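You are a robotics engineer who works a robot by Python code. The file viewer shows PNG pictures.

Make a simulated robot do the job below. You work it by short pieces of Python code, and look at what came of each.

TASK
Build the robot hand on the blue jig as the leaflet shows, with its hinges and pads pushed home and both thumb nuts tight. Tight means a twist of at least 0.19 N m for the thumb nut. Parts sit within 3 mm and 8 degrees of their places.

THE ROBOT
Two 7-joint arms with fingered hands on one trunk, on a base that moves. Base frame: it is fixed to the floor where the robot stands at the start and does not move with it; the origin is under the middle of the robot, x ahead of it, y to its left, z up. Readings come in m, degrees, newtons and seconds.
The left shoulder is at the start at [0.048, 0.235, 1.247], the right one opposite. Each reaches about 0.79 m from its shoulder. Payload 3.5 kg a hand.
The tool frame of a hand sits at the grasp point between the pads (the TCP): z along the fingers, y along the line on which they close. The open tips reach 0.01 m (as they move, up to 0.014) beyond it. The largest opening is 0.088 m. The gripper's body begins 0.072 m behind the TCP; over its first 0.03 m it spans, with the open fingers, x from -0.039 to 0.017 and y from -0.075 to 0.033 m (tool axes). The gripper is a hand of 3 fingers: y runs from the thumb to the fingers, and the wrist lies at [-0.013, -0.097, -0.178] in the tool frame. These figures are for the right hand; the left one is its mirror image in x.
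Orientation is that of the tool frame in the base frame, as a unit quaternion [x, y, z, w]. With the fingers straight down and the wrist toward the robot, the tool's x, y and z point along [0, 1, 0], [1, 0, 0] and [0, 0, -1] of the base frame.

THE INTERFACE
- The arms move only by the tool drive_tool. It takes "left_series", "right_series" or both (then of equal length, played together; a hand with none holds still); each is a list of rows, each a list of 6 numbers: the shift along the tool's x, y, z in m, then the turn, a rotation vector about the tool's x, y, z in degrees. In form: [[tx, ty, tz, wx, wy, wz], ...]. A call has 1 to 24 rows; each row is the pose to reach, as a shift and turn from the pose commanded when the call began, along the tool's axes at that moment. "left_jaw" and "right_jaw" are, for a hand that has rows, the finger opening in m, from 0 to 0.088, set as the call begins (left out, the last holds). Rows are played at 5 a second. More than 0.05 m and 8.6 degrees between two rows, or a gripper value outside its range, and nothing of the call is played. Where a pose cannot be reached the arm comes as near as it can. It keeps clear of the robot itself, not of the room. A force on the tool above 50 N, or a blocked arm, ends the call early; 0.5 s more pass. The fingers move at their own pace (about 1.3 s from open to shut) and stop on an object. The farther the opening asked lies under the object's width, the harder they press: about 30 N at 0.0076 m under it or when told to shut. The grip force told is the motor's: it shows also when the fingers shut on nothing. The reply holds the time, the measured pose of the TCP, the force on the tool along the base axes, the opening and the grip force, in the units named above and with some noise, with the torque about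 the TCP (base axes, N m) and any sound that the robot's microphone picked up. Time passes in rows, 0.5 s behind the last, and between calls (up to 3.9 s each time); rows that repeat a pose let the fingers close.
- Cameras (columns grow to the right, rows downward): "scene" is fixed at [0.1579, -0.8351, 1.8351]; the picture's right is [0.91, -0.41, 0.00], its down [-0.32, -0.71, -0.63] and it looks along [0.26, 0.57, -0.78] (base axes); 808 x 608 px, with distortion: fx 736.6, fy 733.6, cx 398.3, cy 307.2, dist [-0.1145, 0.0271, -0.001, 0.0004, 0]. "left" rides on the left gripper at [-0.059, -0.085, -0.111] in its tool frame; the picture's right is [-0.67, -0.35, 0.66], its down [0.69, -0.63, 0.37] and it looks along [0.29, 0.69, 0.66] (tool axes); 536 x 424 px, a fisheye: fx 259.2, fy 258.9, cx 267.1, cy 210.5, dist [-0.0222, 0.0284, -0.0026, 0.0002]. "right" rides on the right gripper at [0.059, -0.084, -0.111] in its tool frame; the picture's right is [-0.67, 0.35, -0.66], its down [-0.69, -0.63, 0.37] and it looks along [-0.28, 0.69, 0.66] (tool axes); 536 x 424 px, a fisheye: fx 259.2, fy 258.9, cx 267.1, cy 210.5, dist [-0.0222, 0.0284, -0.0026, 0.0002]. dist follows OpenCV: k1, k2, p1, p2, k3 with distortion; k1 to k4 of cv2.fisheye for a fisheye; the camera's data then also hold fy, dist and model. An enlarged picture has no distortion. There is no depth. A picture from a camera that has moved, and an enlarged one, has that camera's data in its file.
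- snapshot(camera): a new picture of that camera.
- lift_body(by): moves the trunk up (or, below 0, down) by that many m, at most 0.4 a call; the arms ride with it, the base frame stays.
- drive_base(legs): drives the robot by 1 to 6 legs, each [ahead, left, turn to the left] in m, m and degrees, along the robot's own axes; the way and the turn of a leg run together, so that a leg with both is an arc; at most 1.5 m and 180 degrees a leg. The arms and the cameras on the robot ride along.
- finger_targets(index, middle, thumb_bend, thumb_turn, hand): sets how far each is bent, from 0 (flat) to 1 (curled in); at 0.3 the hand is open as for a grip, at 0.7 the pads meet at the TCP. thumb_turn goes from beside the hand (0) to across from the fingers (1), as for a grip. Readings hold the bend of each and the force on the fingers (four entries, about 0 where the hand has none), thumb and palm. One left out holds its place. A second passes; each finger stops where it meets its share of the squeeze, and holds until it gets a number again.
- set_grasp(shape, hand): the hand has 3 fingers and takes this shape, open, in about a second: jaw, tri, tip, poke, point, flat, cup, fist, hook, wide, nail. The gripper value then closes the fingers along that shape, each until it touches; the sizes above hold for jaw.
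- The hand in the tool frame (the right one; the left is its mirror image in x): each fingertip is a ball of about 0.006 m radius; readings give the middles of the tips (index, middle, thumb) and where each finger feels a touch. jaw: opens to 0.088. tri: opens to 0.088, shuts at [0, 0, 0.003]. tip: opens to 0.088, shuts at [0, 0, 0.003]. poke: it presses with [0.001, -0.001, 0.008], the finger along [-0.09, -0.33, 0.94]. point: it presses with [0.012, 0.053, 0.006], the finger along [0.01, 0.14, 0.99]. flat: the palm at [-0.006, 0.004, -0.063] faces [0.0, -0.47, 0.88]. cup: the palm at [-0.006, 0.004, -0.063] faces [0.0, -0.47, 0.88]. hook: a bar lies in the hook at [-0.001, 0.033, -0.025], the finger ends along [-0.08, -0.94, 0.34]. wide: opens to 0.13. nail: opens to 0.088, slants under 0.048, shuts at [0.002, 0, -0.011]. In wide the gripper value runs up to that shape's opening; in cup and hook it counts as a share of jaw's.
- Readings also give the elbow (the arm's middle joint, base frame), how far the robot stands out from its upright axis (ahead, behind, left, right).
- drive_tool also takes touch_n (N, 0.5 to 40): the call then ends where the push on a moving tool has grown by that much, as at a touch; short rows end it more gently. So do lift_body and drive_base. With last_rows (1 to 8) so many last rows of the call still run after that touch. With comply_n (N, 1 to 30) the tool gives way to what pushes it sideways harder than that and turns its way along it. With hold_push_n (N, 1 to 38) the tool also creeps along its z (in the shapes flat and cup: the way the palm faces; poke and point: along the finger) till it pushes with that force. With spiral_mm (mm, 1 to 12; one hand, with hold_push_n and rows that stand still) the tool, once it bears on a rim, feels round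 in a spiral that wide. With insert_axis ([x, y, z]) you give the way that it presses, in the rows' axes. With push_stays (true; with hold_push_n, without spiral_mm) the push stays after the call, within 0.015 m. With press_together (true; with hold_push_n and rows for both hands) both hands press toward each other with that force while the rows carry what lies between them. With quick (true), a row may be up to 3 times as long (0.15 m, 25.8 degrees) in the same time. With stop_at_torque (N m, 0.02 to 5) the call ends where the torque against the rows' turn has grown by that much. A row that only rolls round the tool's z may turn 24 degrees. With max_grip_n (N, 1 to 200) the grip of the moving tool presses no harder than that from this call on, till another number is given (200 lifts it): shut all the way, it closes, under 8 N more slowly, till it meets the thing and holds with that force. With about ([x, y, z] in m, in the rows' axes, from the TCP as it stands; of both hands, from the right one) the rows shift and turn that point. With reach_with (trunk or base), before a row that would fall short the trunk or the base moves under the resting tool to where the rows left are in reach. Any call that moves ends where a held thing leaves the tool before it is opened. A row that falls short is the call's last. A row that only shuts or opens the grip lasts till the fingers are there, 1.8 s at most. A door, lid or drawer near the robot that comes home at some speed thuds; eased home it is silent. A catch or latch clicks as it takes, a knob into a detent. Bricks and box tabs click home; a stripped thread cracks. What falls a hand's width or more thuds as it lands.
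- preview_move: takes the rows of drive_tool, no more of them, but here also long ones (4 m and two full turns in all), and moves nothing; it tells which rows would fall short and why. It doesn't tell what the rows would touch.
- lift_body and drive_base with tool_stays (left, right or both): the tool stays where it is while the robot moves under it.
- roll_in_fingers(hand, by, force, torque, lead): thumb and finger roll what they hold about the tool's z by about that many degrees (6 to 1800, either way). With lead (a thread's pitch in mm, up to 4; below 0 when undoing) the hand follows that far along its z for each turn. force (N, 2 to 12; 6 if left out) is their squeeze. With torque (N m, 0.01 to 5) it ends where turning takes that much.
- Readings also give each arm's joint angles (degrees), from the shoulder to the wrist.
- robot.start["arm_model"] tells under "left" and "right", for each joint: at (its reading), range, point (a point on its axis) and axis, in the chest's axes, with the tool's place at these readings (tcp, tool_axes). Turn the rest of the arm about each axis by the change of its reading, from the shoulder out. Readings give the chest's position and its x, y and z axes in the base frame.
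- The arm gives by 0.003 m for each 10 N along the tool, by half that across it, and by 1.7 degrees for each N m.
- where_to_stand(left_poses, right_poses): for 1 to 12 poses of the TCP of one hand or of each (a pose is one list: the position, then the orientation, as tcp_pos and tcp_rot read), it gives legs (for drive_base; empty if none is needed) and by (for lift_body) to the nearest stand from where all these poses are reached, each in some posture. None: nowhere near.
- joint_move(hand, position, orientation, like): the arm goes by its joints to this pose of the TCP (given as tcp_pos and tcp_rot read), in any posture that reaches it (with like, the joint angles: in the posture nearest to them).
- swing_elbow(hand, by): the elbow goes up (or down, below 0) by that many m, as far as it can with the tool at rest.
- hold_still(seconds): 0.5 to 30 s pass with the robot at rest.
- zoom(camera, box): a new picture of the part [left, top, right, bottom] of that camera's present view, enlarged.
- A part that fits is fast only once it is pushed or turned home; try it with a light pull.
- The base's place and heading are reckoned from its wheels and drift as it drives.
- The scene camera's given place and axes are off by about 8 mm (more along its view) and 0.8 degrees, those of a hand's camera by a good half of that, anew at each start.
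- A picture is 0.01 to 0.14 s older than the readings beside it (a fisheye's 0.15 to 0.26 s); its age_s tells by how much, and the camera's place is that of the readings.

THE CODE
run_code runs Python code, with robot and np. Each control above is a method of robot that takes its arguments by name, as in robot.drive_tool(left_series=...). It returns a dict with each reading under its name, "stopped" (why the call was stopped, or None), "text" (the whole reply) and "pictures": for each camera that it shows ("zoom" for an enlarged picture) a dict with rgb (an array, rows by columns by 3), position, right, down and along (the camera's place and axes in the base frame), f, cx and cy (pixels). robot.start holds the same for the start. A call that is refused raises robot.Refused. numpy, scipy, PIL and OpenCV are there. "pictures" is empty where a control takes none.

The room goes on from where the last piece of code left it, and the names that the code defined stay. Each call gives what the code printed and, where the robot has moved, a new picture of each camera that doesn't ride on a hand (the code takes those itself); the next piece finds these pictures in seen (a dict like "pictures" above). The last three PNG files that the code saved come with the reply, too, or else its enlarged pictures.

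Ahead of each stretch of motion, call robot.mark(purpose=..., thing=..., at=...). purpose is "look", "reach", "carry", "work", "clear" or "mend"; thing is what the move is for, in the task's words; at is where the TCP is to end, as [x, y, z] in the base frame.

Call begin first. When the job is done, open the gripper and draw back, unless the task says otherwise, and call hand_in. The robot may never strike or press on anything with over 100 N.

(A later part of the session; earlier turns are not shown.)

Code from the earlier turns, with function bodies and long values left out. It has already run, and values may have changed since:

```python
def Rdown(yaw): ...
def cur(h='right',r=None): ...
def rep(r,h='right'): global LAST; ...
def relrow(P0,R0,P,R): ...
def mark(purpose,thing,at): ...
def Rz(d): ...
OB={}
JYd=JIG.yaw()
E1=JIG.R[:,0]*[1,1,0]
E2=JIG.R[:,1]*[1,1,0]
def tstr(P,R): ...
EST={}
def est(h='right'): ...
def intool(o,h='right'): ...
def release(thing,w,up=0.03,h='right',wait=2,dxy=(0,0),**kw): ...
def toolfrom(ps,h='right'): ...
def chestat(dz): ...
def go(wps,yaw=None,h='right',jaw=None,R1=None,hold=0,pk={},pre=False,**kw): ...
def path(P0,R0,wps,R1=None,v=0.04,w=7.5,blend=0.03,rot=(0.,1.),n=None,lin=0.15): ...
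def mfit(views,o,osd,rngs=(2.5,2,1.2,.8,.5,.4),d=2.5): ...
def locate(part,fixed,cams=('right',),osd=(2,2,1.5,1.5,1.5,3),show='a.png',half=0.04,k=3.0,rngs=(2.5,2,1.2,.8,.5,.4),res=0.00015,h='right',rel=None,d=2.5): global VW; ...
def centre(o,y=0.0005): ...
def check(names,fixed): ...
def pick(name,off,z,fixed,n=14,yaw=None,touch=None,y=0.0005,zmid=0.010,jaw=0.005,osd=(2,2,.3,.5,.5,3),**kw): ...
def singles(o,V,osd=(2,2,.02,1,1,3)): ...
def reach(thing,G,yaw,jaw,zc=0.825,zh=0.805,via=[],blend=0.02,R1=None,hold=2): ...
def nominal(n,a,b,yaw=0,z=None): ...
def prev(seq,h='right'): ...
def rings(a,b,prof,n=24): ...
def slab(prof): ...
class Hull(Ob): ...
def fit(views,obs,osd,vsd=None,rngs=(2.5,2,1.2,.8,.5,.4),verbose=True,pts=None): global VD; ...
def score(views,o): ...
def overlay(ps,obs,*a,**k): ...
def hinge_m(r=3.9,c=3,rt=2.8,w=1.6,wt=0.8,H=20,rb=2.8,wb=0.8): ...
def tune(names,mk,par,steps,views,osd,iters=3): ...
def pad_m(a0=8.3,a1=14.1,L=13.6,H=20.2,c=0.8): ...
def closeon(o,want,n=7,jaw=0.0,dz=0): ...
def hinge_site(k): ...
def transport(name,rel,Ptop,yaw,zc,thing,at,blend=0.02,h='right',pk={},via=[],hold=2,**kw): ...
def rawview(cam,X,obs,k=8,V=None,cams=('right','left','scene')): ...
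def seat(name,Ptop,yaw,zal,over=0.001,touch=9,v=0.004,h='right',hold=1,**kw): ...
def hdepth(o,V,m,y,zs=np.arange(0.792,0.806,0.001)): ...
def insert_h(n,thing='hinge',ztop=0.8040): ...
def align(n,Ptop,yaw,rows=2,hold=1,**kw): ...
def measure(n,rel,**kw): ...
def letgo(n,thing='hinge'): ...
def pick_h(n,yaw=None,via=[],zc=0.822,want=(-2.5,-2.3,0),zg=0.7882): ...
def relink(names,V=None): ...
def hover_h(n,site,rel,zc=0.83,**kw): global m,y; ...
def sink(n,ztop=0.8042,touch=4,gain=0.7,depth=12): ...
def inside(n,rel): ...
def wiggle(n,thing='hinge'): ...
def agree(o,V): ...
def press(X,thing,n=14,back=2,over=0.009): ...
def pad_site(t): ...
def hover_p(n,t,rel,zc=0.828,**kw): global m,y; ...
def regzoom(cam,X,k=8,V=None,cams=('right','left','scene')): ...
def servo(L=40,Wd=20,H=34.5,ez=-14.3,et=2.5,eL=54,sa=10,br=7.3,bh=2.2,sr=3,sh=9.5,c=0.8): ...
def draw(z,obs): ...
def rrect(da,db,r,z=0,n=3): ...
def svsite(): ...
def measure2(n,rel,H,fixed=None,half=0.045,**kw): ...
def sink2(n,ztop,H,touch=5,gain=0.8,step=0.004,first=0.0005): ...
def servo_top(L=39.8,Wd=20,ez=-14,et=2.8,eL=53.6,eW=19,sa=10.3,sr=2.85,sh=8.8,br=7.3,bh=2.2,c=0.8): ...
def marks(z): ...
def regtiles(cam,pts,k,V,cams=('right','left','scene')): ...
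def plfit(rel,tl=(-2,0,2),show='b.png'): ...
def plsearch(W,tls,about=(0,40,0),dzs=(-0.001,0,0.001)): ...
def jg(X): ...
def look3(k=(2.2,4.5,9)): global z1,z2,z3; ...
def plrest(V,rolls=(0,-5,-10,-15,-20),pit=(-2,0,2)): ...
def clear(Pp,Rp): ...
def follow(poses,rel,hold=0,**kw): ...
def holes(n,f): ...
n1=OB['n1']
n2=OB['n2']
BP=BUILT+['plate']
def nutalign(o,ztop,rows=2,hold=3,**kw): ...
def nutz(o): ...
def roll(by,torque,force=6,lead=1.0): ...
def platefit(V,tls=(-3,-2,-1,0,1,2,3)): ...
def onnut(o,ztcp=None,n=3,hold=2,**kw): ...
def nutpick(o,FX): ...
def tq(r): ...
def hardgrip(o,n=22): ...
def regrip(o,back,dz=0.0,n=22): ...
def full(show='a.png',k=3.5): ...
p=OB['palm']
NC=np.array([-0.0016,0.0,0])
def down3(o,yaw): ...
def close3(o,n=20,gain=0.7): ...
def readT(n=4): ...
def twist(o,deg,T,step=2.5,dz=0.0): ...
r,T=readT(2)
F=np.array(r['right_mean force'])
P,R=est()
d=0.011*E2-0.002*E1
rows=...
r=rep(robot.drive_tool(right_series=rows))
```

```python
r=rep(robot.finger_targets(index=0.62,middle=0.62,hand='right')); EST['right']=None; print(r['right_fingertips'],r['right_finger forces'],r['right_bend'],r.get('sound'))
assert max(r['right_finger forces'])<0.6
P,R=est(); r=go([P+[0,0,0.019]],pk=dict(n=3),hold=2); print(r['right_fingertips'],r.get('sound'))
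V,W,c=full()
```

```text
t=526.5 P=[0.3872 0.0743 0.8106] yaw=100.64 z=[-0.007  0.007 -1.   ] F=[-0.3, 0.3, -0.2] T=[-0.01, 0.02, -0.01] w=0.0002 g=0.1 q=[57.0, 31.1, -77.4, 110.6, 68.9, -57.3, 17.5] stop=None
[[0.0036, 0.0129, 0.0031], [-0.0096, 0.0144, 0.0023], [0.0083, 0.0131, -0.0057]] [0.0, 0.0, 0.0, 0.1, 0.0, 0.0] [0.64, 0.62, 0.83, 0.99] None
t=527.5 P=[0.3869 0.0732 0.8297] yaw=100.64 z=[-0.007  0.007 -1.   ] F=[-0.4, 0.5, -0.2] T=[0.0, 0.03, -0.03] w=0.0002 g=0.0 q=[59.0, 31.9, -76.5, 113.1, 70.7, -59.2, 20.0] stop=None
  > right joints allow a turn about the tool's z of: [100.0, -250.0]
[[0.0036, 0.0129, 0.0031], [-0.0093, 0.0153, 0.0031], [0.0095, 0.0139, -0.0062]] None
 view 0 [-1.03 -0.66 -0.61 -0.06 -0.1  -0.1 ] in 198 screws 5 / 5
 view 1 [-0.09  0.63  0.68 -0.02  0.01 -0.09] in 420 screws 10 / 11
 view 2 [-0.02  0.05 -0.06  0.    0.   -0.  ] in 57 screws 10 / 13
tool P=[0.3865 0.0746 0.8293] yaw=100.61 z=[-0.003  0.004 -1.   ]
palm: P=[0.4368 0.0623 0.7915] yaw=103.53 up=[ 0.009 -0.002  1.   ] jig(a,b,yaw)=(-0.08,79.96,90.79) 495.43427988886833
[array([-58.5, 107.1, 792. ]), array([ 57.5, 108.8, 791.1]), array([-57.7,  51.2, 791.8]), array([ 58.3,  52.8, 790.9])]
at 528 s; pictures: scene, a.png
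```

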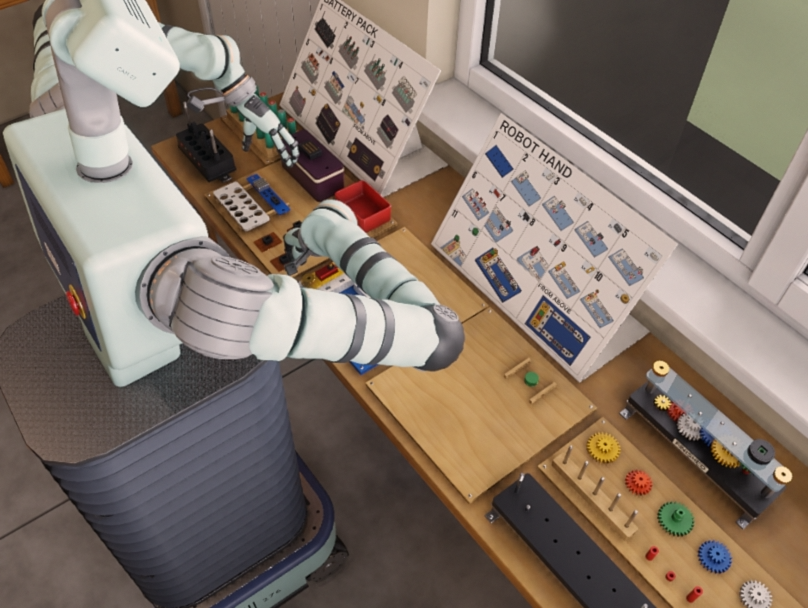

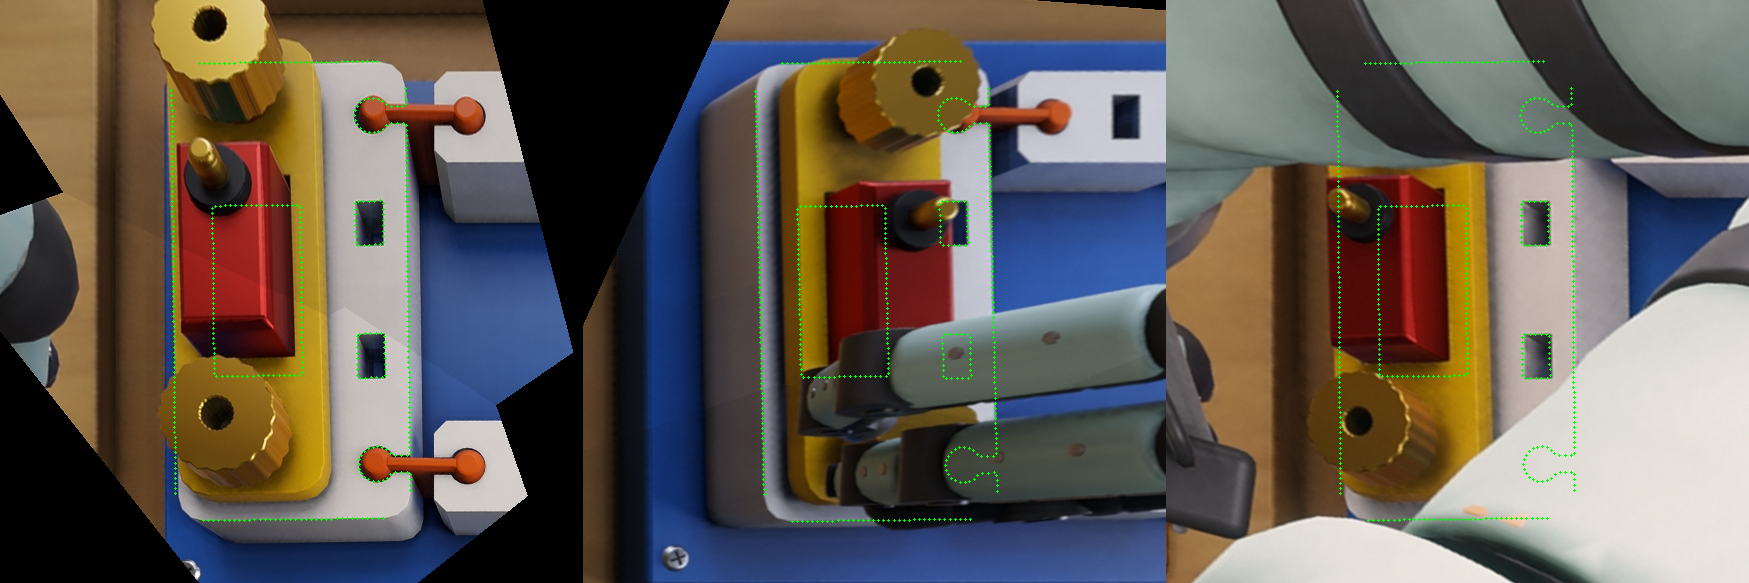

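```python
Y1=JYd+112; R=Rdown(Y1); G=n1.P-R@NC; G[2]=n1.P[2]-0.0022; mark('reach','thumb nut',G); P0,_=est()
r=go([np.r_[P0[:2],0.835]+0.01*E1,np.r_[G[:2],0.835]-0.008*E1,G+[0,0,0.014]],Y1,jaw=0.033,pk=dict(v=0.022,blend=0.012),hold=3); print(r['right_fingertips'])
V,W,c=full(); p.P=np.r_[c.P[:2],0.791]; p.R=Rz(c.yaw()); relink(['palm'],W); W=platefit(V,tls=(-1,0,1))
V=locate([n1,n2],[OB[k] for k in BP],cams=('right','left','scene'),osd=(1,1,.5,.5,.5,.01),half=0.03,d=1,res=0.00012,k=4,show='b.png'); print(intool(n1)[0]*1000)
```

```text
t=529.5 P=[0.4736 0.0778 0.8236] yaw=124.53 z=[-0.006  0.006 -1.   ] F=[0.0, -0.9, 0.3] T=[-0.01, -0.01, 0.01] w=0.0331 g=0.1 q=[66.0, 28.6, -73.3, 86.4, 112.9, -64.5, -35.7] stop=None
  > right joints allow a turn about the tool's z of: [150.0, -200.0]
[[0.0047, 0.022, 0.0033], [-0.0101, 0.0226, 0.0022], [0.0001, -0.0231, 0.0018]]
 view 0 [-0.54 -2.15  0.03 -0.01  0.12 -0.07] in 449 screws 4 / 5
 view 1 [-0.2   0.47  0.68 -0.02  0.02 -0.07] in 703 screws 6 / 10
 view 2 [ 0.03  0.13 -0.13 -0.    0.   -0.01] in 91 screws 8 / 12
tool P=[0.4726 0.0768 0.8255] yaw=124.60 z=[-0.008  0.006 -1.   ]
palm: P=[0.437  0.062  0.7911] yaw=103.71 up=[ 0.005 -0.001  1.   ] jig(a,b,yaw)=(0.08,79.66,90.97) 513.625776052475
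[array([-58.4, 106.7, 791.4]), array([ 57.6, 108.6, 790.9]), array([-57.4,  50.7, 791.3]), array([ 58.5,  52.6, 790.8])]
palm: P=[0.437 0.062 0.791] yaw=103.69 up=[0. 0. 1.] jig(a,b,yaw)=(0.03,79.65,90.96) sd [0.05 0.04 0.03 0.04 0.05 0.08] in [214, 239, 50] / 431
plate: P=[0.4356 0.0696 0.7982] yaw=104.30 up=[-0.001 -0.009  1.   ] jig(a,b,yaw)=(0.40,87.36,91.57) sd [0.06 0.04 0.04 0.21 0.09 0.06] in [261, 254, 74] / 578
hole tops near, far [-39.6  86.3 798.1] [ 40.4  88.4 798.4]
 view 0 [-0.53 -2.22  0.04  0.01  0.12 -0.07] in 932 screws 4 / 5
 view 1 [-0.37  0.49  0.5  -0.03 -0.02 -0.07] in 1177 screws 6 / 10
 view 2 [ 0.06  0.19 -0.16 -0.    0.   -0.01] in 234 screws 8 / 11
tool P=[0.4726 0.0768 0.8256] yaw=124.60 z=[-0.008  0.006 -1.   ]
n1: P=[0.4738 0.0792 0.8127] yaw=-0.00 up=[0.002 0.005 1.   ] jig(a,b,yaw)=(39.72,88.29,-12.73) sd [0.07 0.1  0.11 0.41 0.45 0.01] in [72, 20, 78] / 116
n2: P=[0.3965 0.0604 0.8121] yaw=-0.00 up=[-0.001 -0.003  1.   ] jig(a,b,yaw)=(-39.83,87.05,-12.74) sd [0.07 0.08 0.07 0.39 0.41 0.01] in [78, 68, 24] / 116
[-2.4039  1.1508 12.8884]
at 529 s; pictures: scene, a.png, c.png, b.png
```

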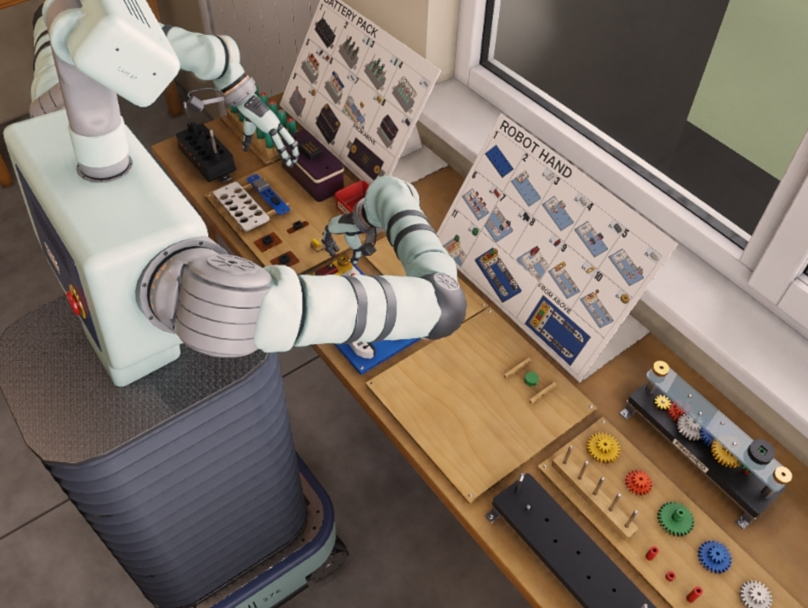

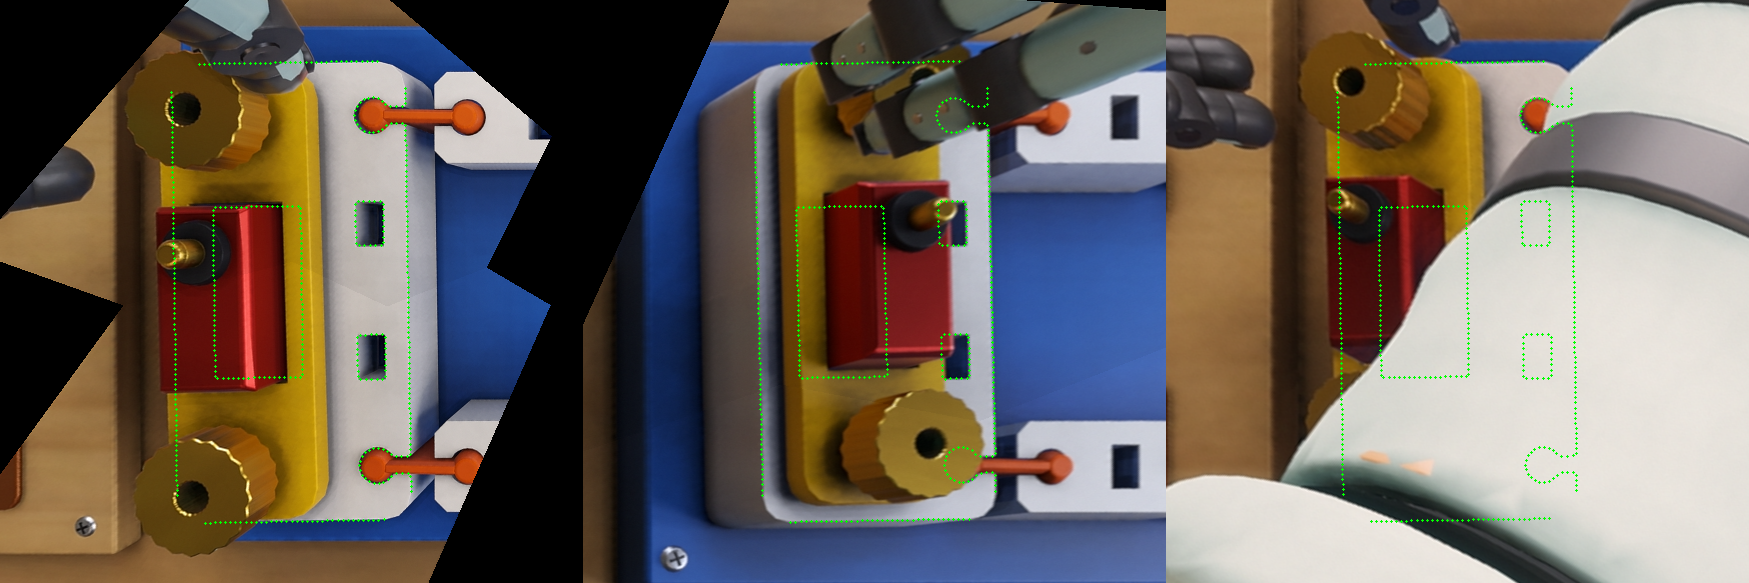

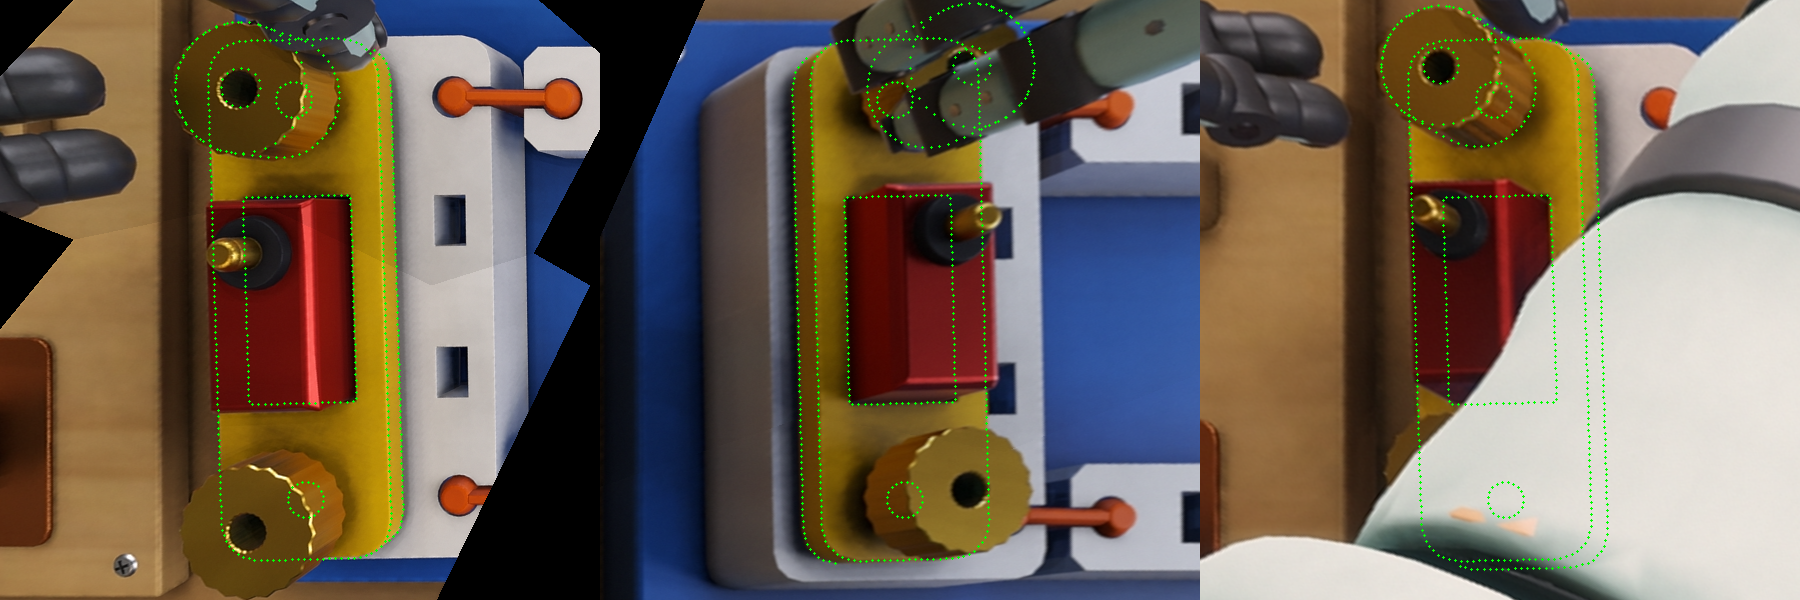

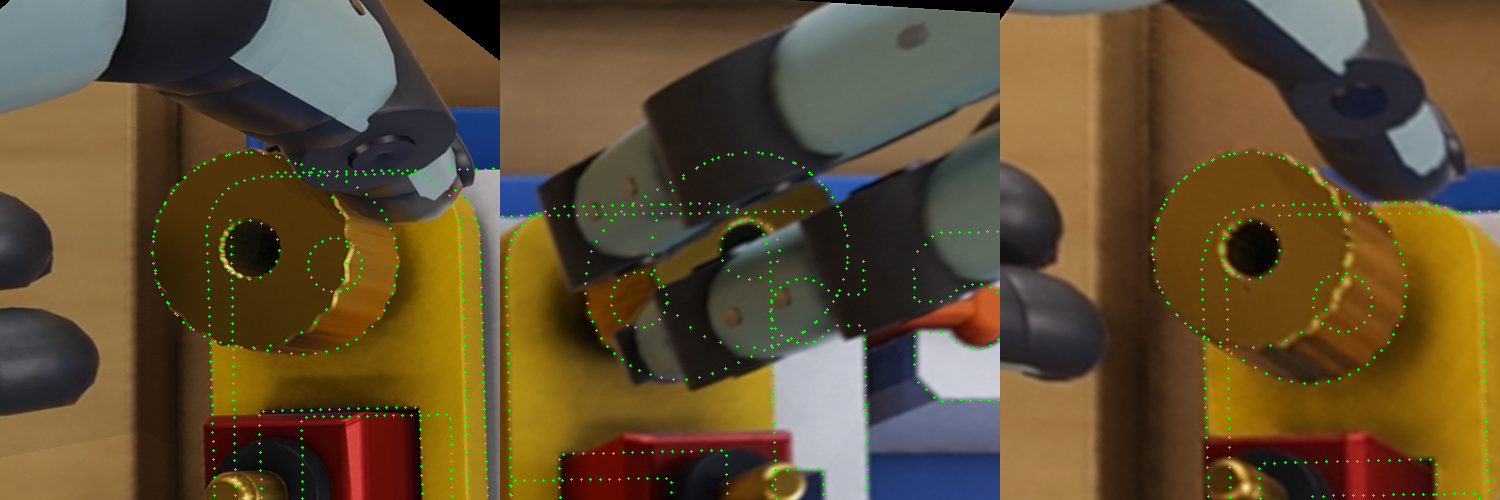

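```python
NC=np.array([-0.0012,0.0,0])
def close3(o,n=30,gain=0.6,w=0.014,rows=5):
    d=(intool(o)[0]-NC)*gain; d[2]=0; d[np.abs(d)<0.0006]=0; row=[float(v) for v in d]+[0,0,0]
    r=rep(robot.drive_tool(right_series=[row]*rows,right_jaw=w,max_grip_n=n)); EST['right']=None; print(r['right_fingertips'],r['right_finger forces'],r['right_touch'],r['right_mean force'])
    V=locate(o,[OB[k] for k in BP],cams=('right','left','scene'),osd=(.7,.7,.5,.5,.5,.01),half=0.03,d=0.7,res=0.00012,k=4,show='b.png'); print('nut in tool',intool(o)[0]*1000); return r
V=down3(n1,Y1); mark('work','thumb nut',est()[0]); r=close3(n1)
```

```text
t=530.7 P=[0.4745 0.0782 0.809 ] yaw=125.11 z=[ 0.008 -0.006 -1.   ] F=[0.6, 0.7, -0.1] T=[0.0, 0.01, 0.02] w=0.0331 g=0.1 q=[65.1, 27.0, -73.9, 84.1, 111.4, -64.2, -37.1] stop=None
  > right joints allow a turn about the tool's z of: [140.0, -200.0]
 view 0 [ 0.33 -1.58 -0.6   0.07  0.05  0.01] in 951 screws 3 / 5
 view 1 [-0.01  0.82  0.14 -0.08 -0.01 -0.1 ] in 1126 screws 8 / 10
 view 2 [ 0.05  0.16 -0.17  0.    0.   -0.01] in 294 screws 8 / 12
tool P=[0.473  0.0793 0.8097] yaw=125.11 z=[ 0.007 -0.004 -1.   ]
nut in tool [-0.583  -0.5247 -2.9528]
t=532.6 P=[0.4742 0.0779 0.809 ] yaw=125.11 z=[ 0.008 -0.006 -1.   ] F=[-1.2, -1.0, -0.2] T=[-0.01, 0.01, 0.02] w=0.0163 g=10.5 q=[65.1, 27.0, -73.9, 84.1, 111.4, -64.2, -37.1] stop=None
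  > right joints allow a turn about the tool's z of: [140.0, -200.0]
[[0.0047, 0.0138, 0.0027], [-0.0098, 0.0136, 0.003], [0.0006, -0.0154, 0.0016]] [8.5, 4.3, 0.1, 0.0, 12.3, 0.0] [[0.003, 0.0102, 0.0028], [-0.0083, 0.01, 0.0032], [0.0002, -0.0113, 0.002]] [-0.56, -0.55, -0.04]
 view 0 [ 0.48 -2.13 -1.16  0.17  0.07 -0.  ] in 873 screws 4 / 4
 view 1 [ 0.1   0.58  0.41 -0.05  0.02 -0.09] in 988 screws 8 / 10
 view 2 [ 0.03  0.07 -0.07 -0.    0.    0.  ] in 155 screws 8 / 12
tool P=[0.4728 0.0786 0.8094] yaw=125.10 z=[ 0.006 -0.002 -1.   ]
n1: P=[0.4738 0.0793 0.8126] yaw=-0.00 up=[0.002 0.006 1.   ] jig(a,b,yaw)=(39.72,88.38,-12.74) sd [0.08 0.12 0.13 0.44 0.44 0.01] in [70, 16, 42] / 116
nut in tool [-1.1555 -0.0374 -3.2748]
at 533 s; pictures: scene, b.png
```

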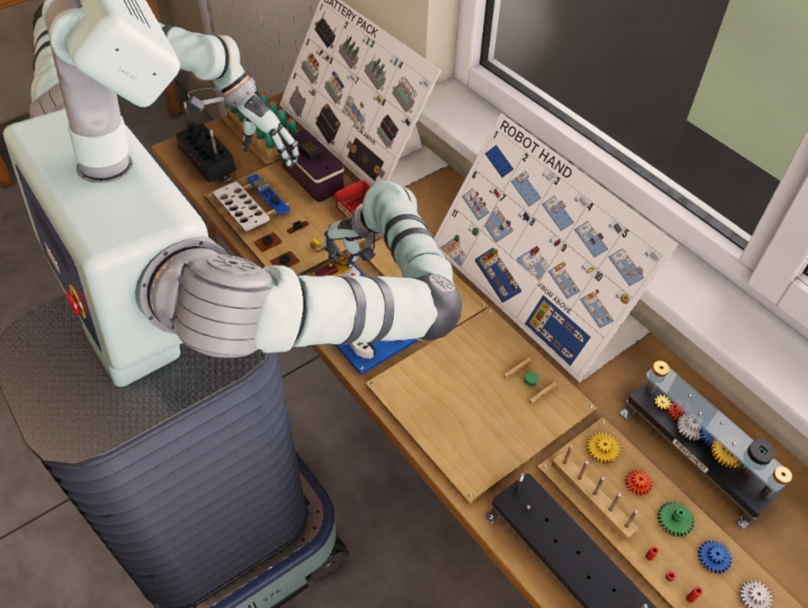

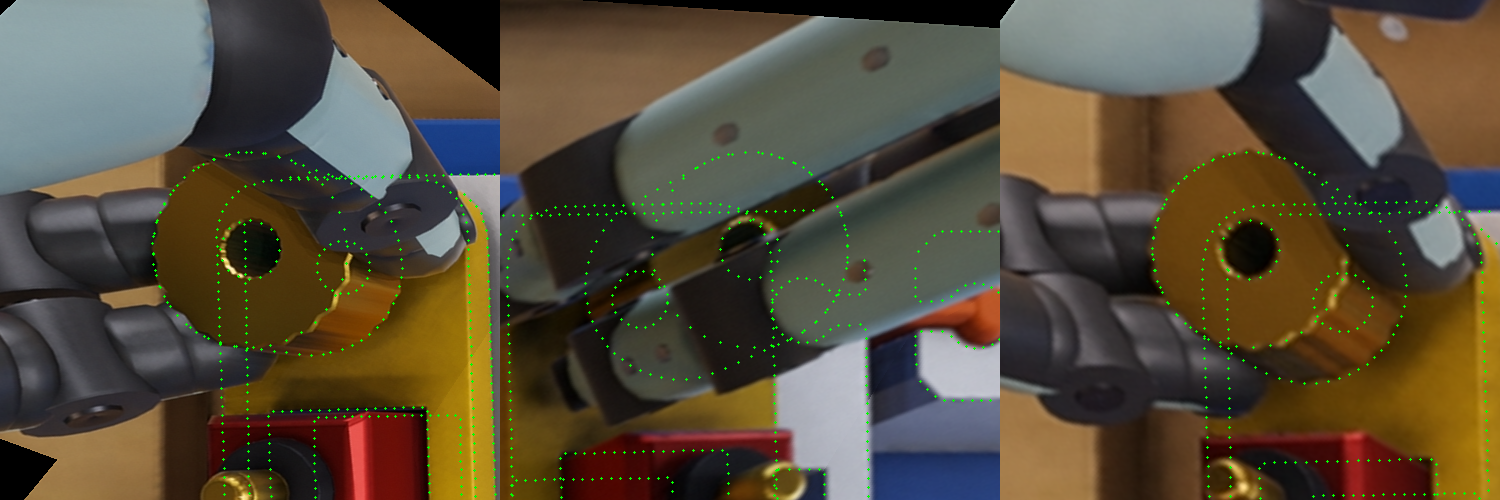

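```python
r=twist(n1,70,0.10,step=5)
```

```text
t=535.9 P=[0.4727 0.0793 0.8097] yaw=54.92 z=[ 0.003 -0.003 -1.   ] F=[-0.5, -1.0, 0.0] T=[-0.03, 0.03, 0.07] w=0.0169 g=11.7 q=[50.5, 26.4, -68.7, 106.7, 46.3, -77.7, 67.6] stop=None
  > right joints allow a turn about the tool's z of: [70.0, -270.0]
[[0.0055, 0.0132, 0.0027], [-0.0092, 0.0142, 0.0028], [-0.0004, -0.0143, 0.0016]] [7.2, 3.6, 0.0, 0.0, 10.6, 0.0] [[0.0025, 0.0104, 0.0031], [-0.0092, 0.0101, 0.003], [-0.0012, -0.0106, 0.0024]] None
 view 0 [-0.27 -1.42  1.82 -0.19  0.19  0.47] in 533 screws 2 / 5
 view 1 [ 0.11  0.67  0.19 -0.07  0.02 -0.08] in 792 screws 9 / 11
 view 2 [-0.08  0.01 -0.03 -0.   -0.    0.  ] in 166 screws 11 / 13
tool P=[0.4737 0.0808 0.8093] yaw=55.41 z=[-0.001 -0.006 -1.   ]
n1: P=[0.4746 0.0784 0.8126] yaw=-0.00 up=[0.    0.007 1.   ] jig(a,b,yaw)=(40.31,87.32,-12.74) sd [0.13 0.09 0.13 0.42 0.42 0.01] in [75, 53, 3] / 116
nut in tool [-2.1229 -1.5429 -3.3346]
at 536 s; pictures: scene, b.png
```

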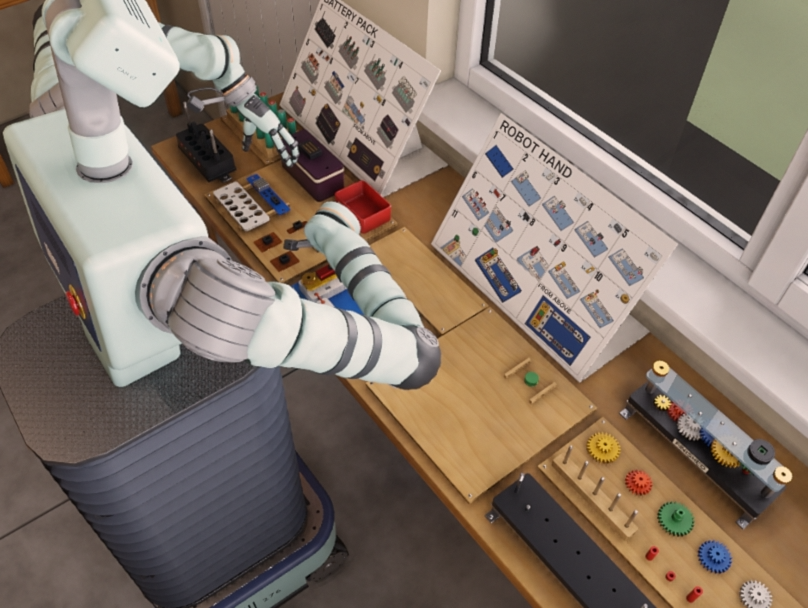

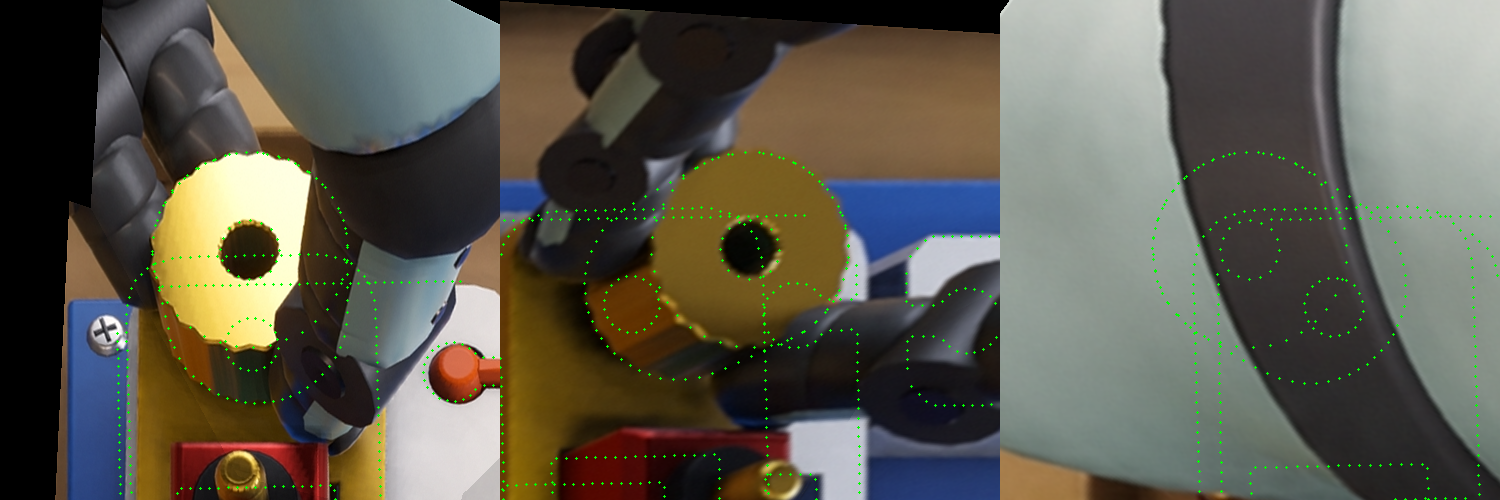

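```python
def swingback(o,back,w=0.026,dz=0.0):
    c=intool(o)[0]; rows=[[0.]*6]*2+[[0,0,0,0,0,float(-a)] for a in back*np.array([0.06,0.17,0.29,0.41,0.53,0.65,0.77,0.88,0.96,1,1,1])]
    for i,row in enumerate(rows[2:]): row[2]=dz*min(1,i/5)
    r=rep(robot.drive_tool(right_series=rows,right_jaw=w,about=[float(c[0]),float(c[1]),0.0])); EST['right']=None; print(r['right_fingertips'],r['right_finger forces'])
    V=locate(o,[OB[k] for k in BP],cams=('right','left','scene'),osd=(.7,.7,.5,.5,.5,.01),half=0.03,d=0.7,res=0.00012,k=4,show=None); print('nut in tool',intool(o)[0]*1000); return r
r=swingback(n1,69,dz=-0.0006)
r=close3(n1,w=0.009,rows=6)
```

```text
t=539.7 P=[0.4711 0.0783 0.8104] yaw=123.81 z=[ 0.001  0.002 -1.   ] F=[-0.1, -0.2, 1.2] T=[0.02, 0.0, -0.01] w=0.0273 g=0.0 q=[66.0, 28.1, -75.9, 85.7, 111.1, -61.0, -36.3] stop=None
  > right joints allow a turn about the tool's z of: [150.0, -200.0]
[[0.0051, 0.0183, 0.0036], [-0.0088, 0.0193, 0.0029], [0.0, -0.0192, 0.0021]] [0.0, 0.0, 0.0, 0.0, 0.1, 0.0]
 view 0 [ 0.48 -1.87 -0.42  0.06  0.01  0.05] in 679 screws 4 / 4
 view 1 [ 0.64  0.54  1.06 -0.    0.15 -0.09] in 970 screws 7 / 10
 view 2 [ 0.04  0.07 -0.12  0.01  0.01 -0.01] in 187 screws 8 / 12
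tool P=[0.4704 0.0782 0.8104] yaw=123.84 z=[ 0.002  0.004 -1.   ]
n1: P=[0.4739 0.0789 0.8126] yaw=-0.00 up=[0.002 0.008 1.   ] jig(a,b,yaw)=(39.72,87.96,-12.74) sd [0.07 0.12 0.13 0.4  0.43 0.01] in [76, 19, 64] / 116
nut in tool [-3.2549 -1.3865 -2.2049]
t=541.4 P=[0.4715 0.0775 0.8091] yaw=123.81 z=[ 0.001  0.002 -1.   ] F=[-4.8, -4.3, -0.8] T=[-0.03, 0.01, 0.02] w=0.0135 g=21.2 q=[66.0, 28.0, -75.9, 85.4, 111.3, -61.1, -36.5] stop=None
  > right joints allow a turn about the tool's z of: [150.0, -200.0]
[[0.001, 0.0116, 0.0039], [-0.0087, 0.0128, 0.0032], [0.0041, -0.0122, 0.0018]] [17.5, 12.9, 0.1, 0.0, 22.9, 0.0] [[0.0003, 0.0107, 0.0029], [-0.0072, 0.0106, 0.0031], [0.0025, -0.0101, 0.0024]] [-2.04, -1.11, 0.25]
 view 0 [ 2.01 -1.77  0.79  0.1  -0.05 -0.13] in 647 screws 4 / 4
 view 1 [ 0.65  0.29  1.16 -0.09  0.08 -0.04] in 905 screws 7 / 10
 view 2 [ 0.04  0.11 -0.15  0.    0.   -0.01] in 186 screws 8 / 13
tool P=[0.4714 0.0781 0.8097] yaw=123.67 z=[ 0.002  0.003 -1.   ]
n1: P=[0.4745 0.0789 0.8128] yaw=-0.00 up=[0.001 0.009 1.   ] jig(a,b,yaw)=(40.32,87.83,-12.74) sd [0.1  0.13 0.13 0.42 0.44 0.01] in [51, 13, 44] / 116
nut in tool [-2.9835 -1.0931 -3.0296]
at 541 s; pictures: scene, b.png
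```

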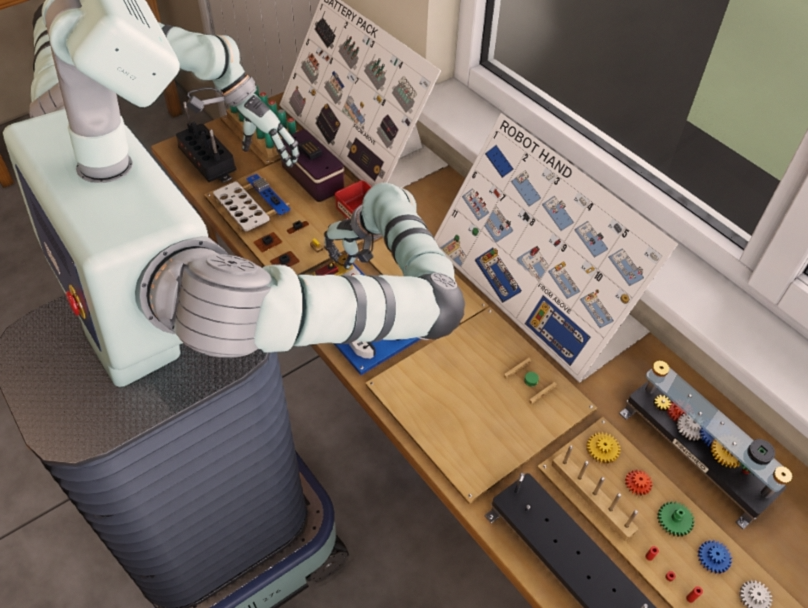

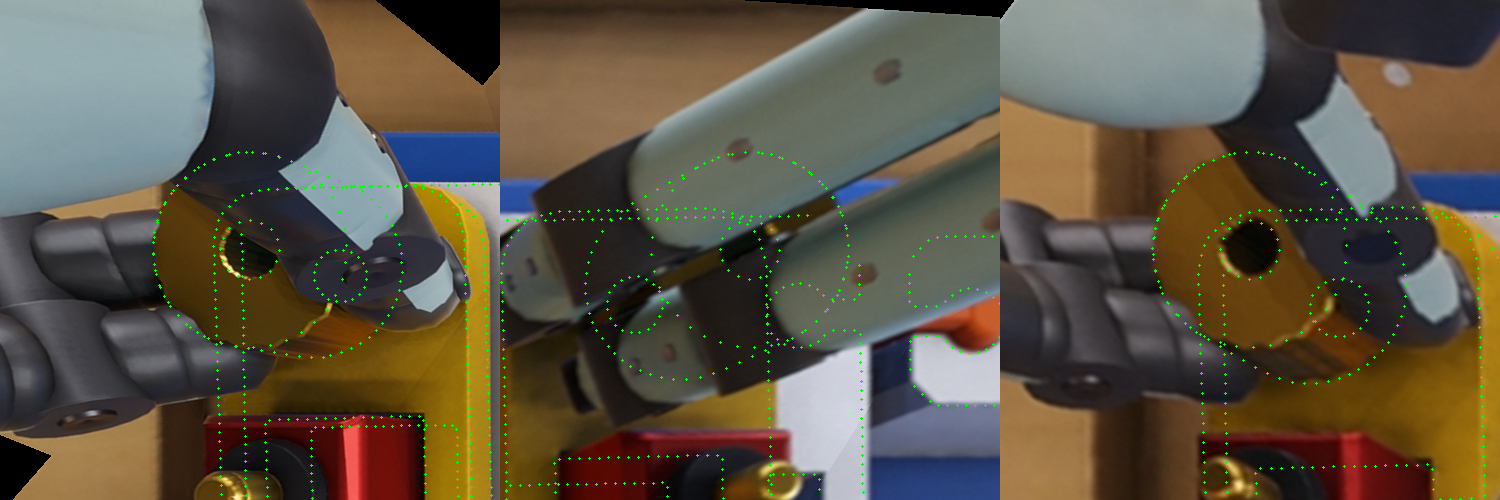

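```python
def side(r):
    P,R=cur(); F=R.T@np.array(r['right_wrist_force']); print('  side force in tool',F.round(1),'Tz',r['right_wrist_torque'][2]); return F
def twist(o,deg,T,step=2.5,d=(0,0,0),hold=0,look=True):
    c=intool(o)[0]; rows=[[float(v)*min(1,a/(2*step)) for v in d]+[0,0,float(a)] for a in np.arange(step,deg+0.01,step)]; rows+=[rows[-1]]*hold
    r=rep(robot.drive_tool(right_series=rows,stop_at_torque=T,about=[float(c[0]),float(c[1]),0.0])); EST['right']=None
    print(r['right_fingertips'],r['right_finger forces'],r['right_touch'],r.get('sound')); side(r)
    V=locate(o,[OB[k] for k in BP],cams=('right','left','scene'),osd=(.7,.7,.5,.5,.5,.01),half=0.03,d=0.7,res=0.00012,k=4,show='b.png'); print('nut in tool',intool(o)[0]*1000); return r
r=twist(n1,15,0.22,d=(-0.002,0,0))
```

```text
t=542.9 P=[0.4706 0.0776 0.8098] yaw=109.32 z=[ 0.  0. -1.] F=[-10.2, -7.7, -0.2] T=[-0.05, -0.02, 0.04] w=0.0136 g=19.2 q=[66.5, 30.9, -79.2, 91.4, 97.8, -50.6, -17.6] stop=None
  > right joints allow a turn about the tool's z of: [130.0, -220.0]
[[0.0068, 0.0104, 0.0022], [-0.0089, 0.0144, 0.0032], [0.0, -0.014, 0.0028]] [9.6, 7.3, 0.0, 0.0, 18.6, 0.0] [[0.0049, 0.0069, 0.0018], [-0.0077, 0.0097, 0.003], [-0.0004, -0.0111, 0.0026]] None
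  side force in tool [12.2 -3.9  0.2] Tz 0.04
 view 0 [ 0.8  -1.76  1.85 -0.23 -0.13  1.4 ] in 626 screws 2 / 5
 view 1 [-0.43  0.22  0.76 -0.14 -0.02 -0.03] in 923 screws 7 / 11
 view 2 [ 0.04  0.07 -0.08  0.    0.01 -0.01] in 151 screws 9 / 13
tool P=[0.4705 0.0786 0.8101] yaw=110.75 z=[ 0.002 -0.005 -1.   ]
n1: P=[0.4748 0.0789 0.8126] yaw=-0.00 up=[0.002 0.01  1.   ] jig(a,b,yaw)=(40.64,87.84,-12.74) sd [0.09 0.13 0.15 0.43 0.44 0.01] in [55, 28, 31] / 116
nut in tool [-4.088  -1.1645 -2.5485]
at 543 s; pictures: scene, b.png
```

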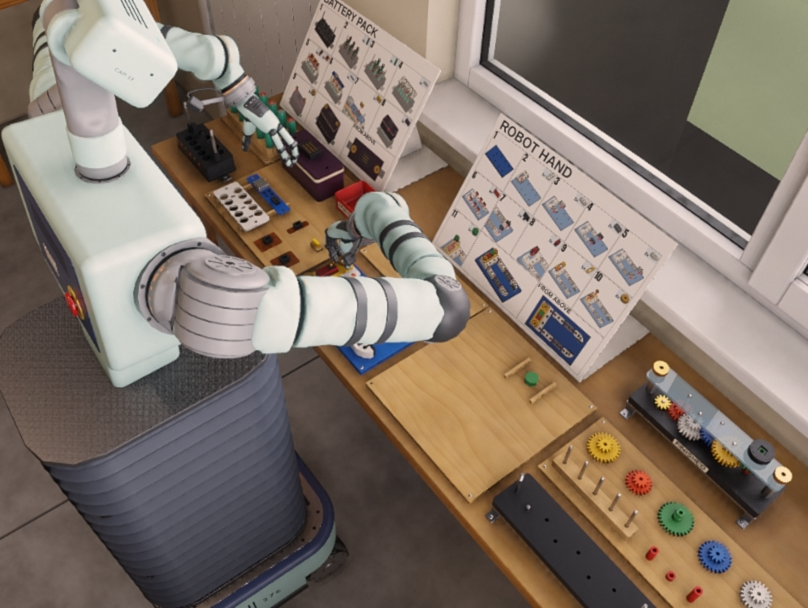

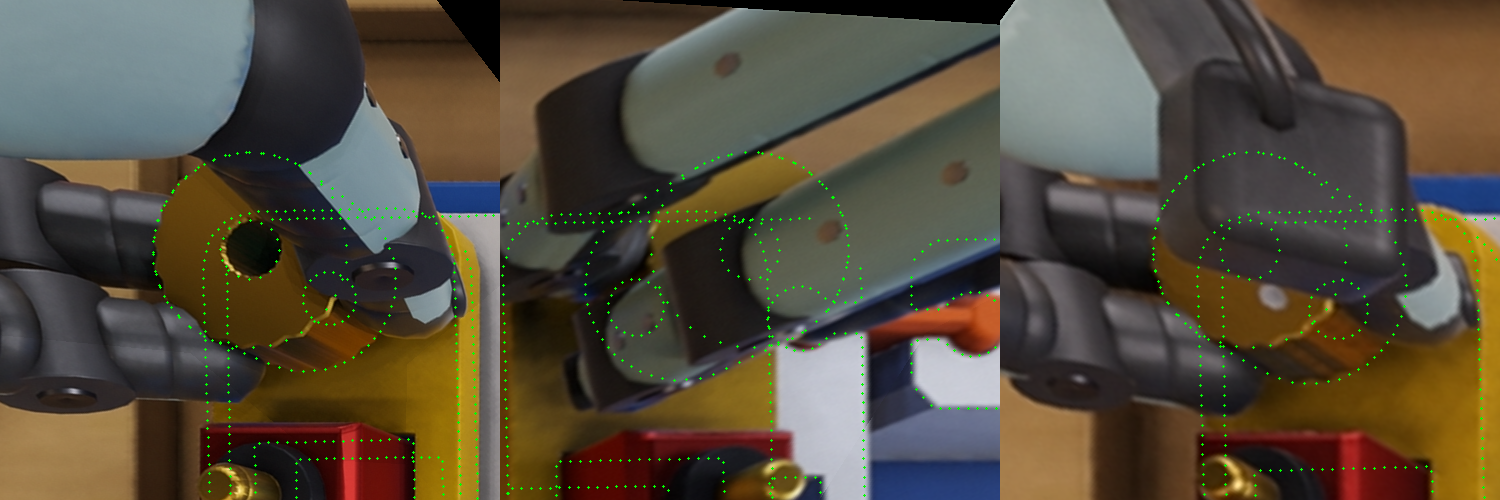

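```python
P,R=est(); mark('mend','thumb nut',P+[0,0,0.016])
rows=[[0.]*6]*3+[relrow(P,R,P+[0,0,z],R) for z in (0.004,0.012,0.018)]
r=rep(robot.drive_tool(right_series=rows,right_jaw=0.032)); EST['right']=None; print(r['right_fingertips'],r['right_finger forces'])
r=rep(robot.set_grasp(shape='tip',hand='right'))
V,W,c=full(); p.P=np.r_[c.P[:2],0.791]; p.R=Rz(c.yaw()); relink(['palm'],W); W=platefit(V,tls=(-1,0,1))
V=locate([n1,n2],[OB[k] for k in BP],cams=('right','left','scene'),osd=(1,1,.5,.5,.5,.01),half=0.03,d=1,res=0.00012,k=4,show='b.png'); print(intool(n1)[0]*1000)
```

```text
t=545.7 P=[0.4752 0.0804 0.8282] yaw=109.32 z=[ 0.005 -0.003 -1.   ] F=[-0.4, 0.7, -0.7] T=[0.02, -0.01, -0.02] w=0.0323 g=0.1 q=[68.7, 32.0, -78.7, 93.7, 98.3, -51.9, -14.8] stop=None
  > right joints allow a turn about the tool's z of: [130.0, -220.0]
[[0.0056, 0.0221, 0.0038], [-0.0091, 0.0222, 0.0032], [-0.0002, -0.0229, 0.0022]] [0.0, 0.1, 0.0, 0.0, 0.0, 0.0]
t=546.6 P=[0.475  0.0805 0.8279] yaw=109.32 z=[ 0.005 -0.003 -1.   ] F=[0.0, 0.1, -0.1] T=[0.0, 0.02, 0.01] w=0.0775 g=0.1 q=[68.6, 32.0, -78.7, 93.6, 98.4, -52.0, -14.9] stop=None
 view 0 [-0.83 -1.67  0.42 -0.04  0.01 -0.06] in 439 screws 3 / 4
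 view 1 [-0.26  0.04  0.78 -0.12 -0.03 -0.04] in 727 screws 8 / 9
 view 2 [ 0.05  0.16 -0.21 -0.   -0.   -0.  ] in 115 screws 9 / 14
tool P=[0.4738 0.0811 0.8287] yaw=109.20 z=[ 0.005 -0.006 -1.   ]
palm: P=[0.4374 0.0625 0.7914] yaw=102.36 up=[ 0.004 -0.002  1.   ] jig(a,b,yaw)=(0.60,80.06,89.62) 481.49376153945923
[array([-57.2, 108.4, 791.7]), array([ 58.8, 107.7, 791.3]), array([-57.6,  52.4, 791.5]), array([ 58.4,  51.7, 791.1])]
palm: P=[0.4375 0.0622 0.791 ] yaw=102.47 up=[ 0. -0.  1.] jig(a,b,yaw)=(0.58,79.71,89.74) sd [0.05 0.05 0.04 0.04 0.05 0.09] in [110, 273, 28] / 431
plate: P=[0.4362 0.0699 0.7983] yaw=102.75 up=[ 0.001 -0.001  1.   ] jig(a,b,yaw)=(1.06,87.53,90.02) sd [0.06 0.04 0.05 0.2  0.1  0.06] in [263, 255, 57] / 578
hole tops near, far [-38.9  87.5 798.3] [ 41.1  87.5 798.2]
 view 0 [-0.69 -1.82  0.55 -0.01  0.06 -0.05] in 811 screws 3 / 4
 view 1 [-0.41 -0.    0.67 -0.12 -0.05 -0.03] in 1294 screws 8 / 9
 view 2 [ 0.05  0.12 -0.13 -0.    0.   -0.  ] in 191 screws 9 / 14
tool P=[0.4738 0.081  0.8289] yaw=109.20 z=[ 0.004 -0.006 -1.   ]
n1: P=[0.4747 0.0789 0.8124] yaw=-0.00 up=[0.004 0.008 1.   ] jig(a,b,yaw)=(40.57,87.84,-12.74) sd [0.07 0.08 0.09 0.38 0.43 0.01] in [89, 44, 68] / 116
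n2: P=[0.3967 0.0616 0.8123] yaw=-0.00 up=[ 0.001 -0.005  1.   ] jig(a,b,yaw)=(-39.31,88.17,-12.74) sd [0.07 0.08 0.09 0.42 0.44 0.01] in [78, 71, 6] / 116
[-0.1211 -2.1241 16.458 ]
at 554 s; pictures: scene, a.png, c.png, b.png
```

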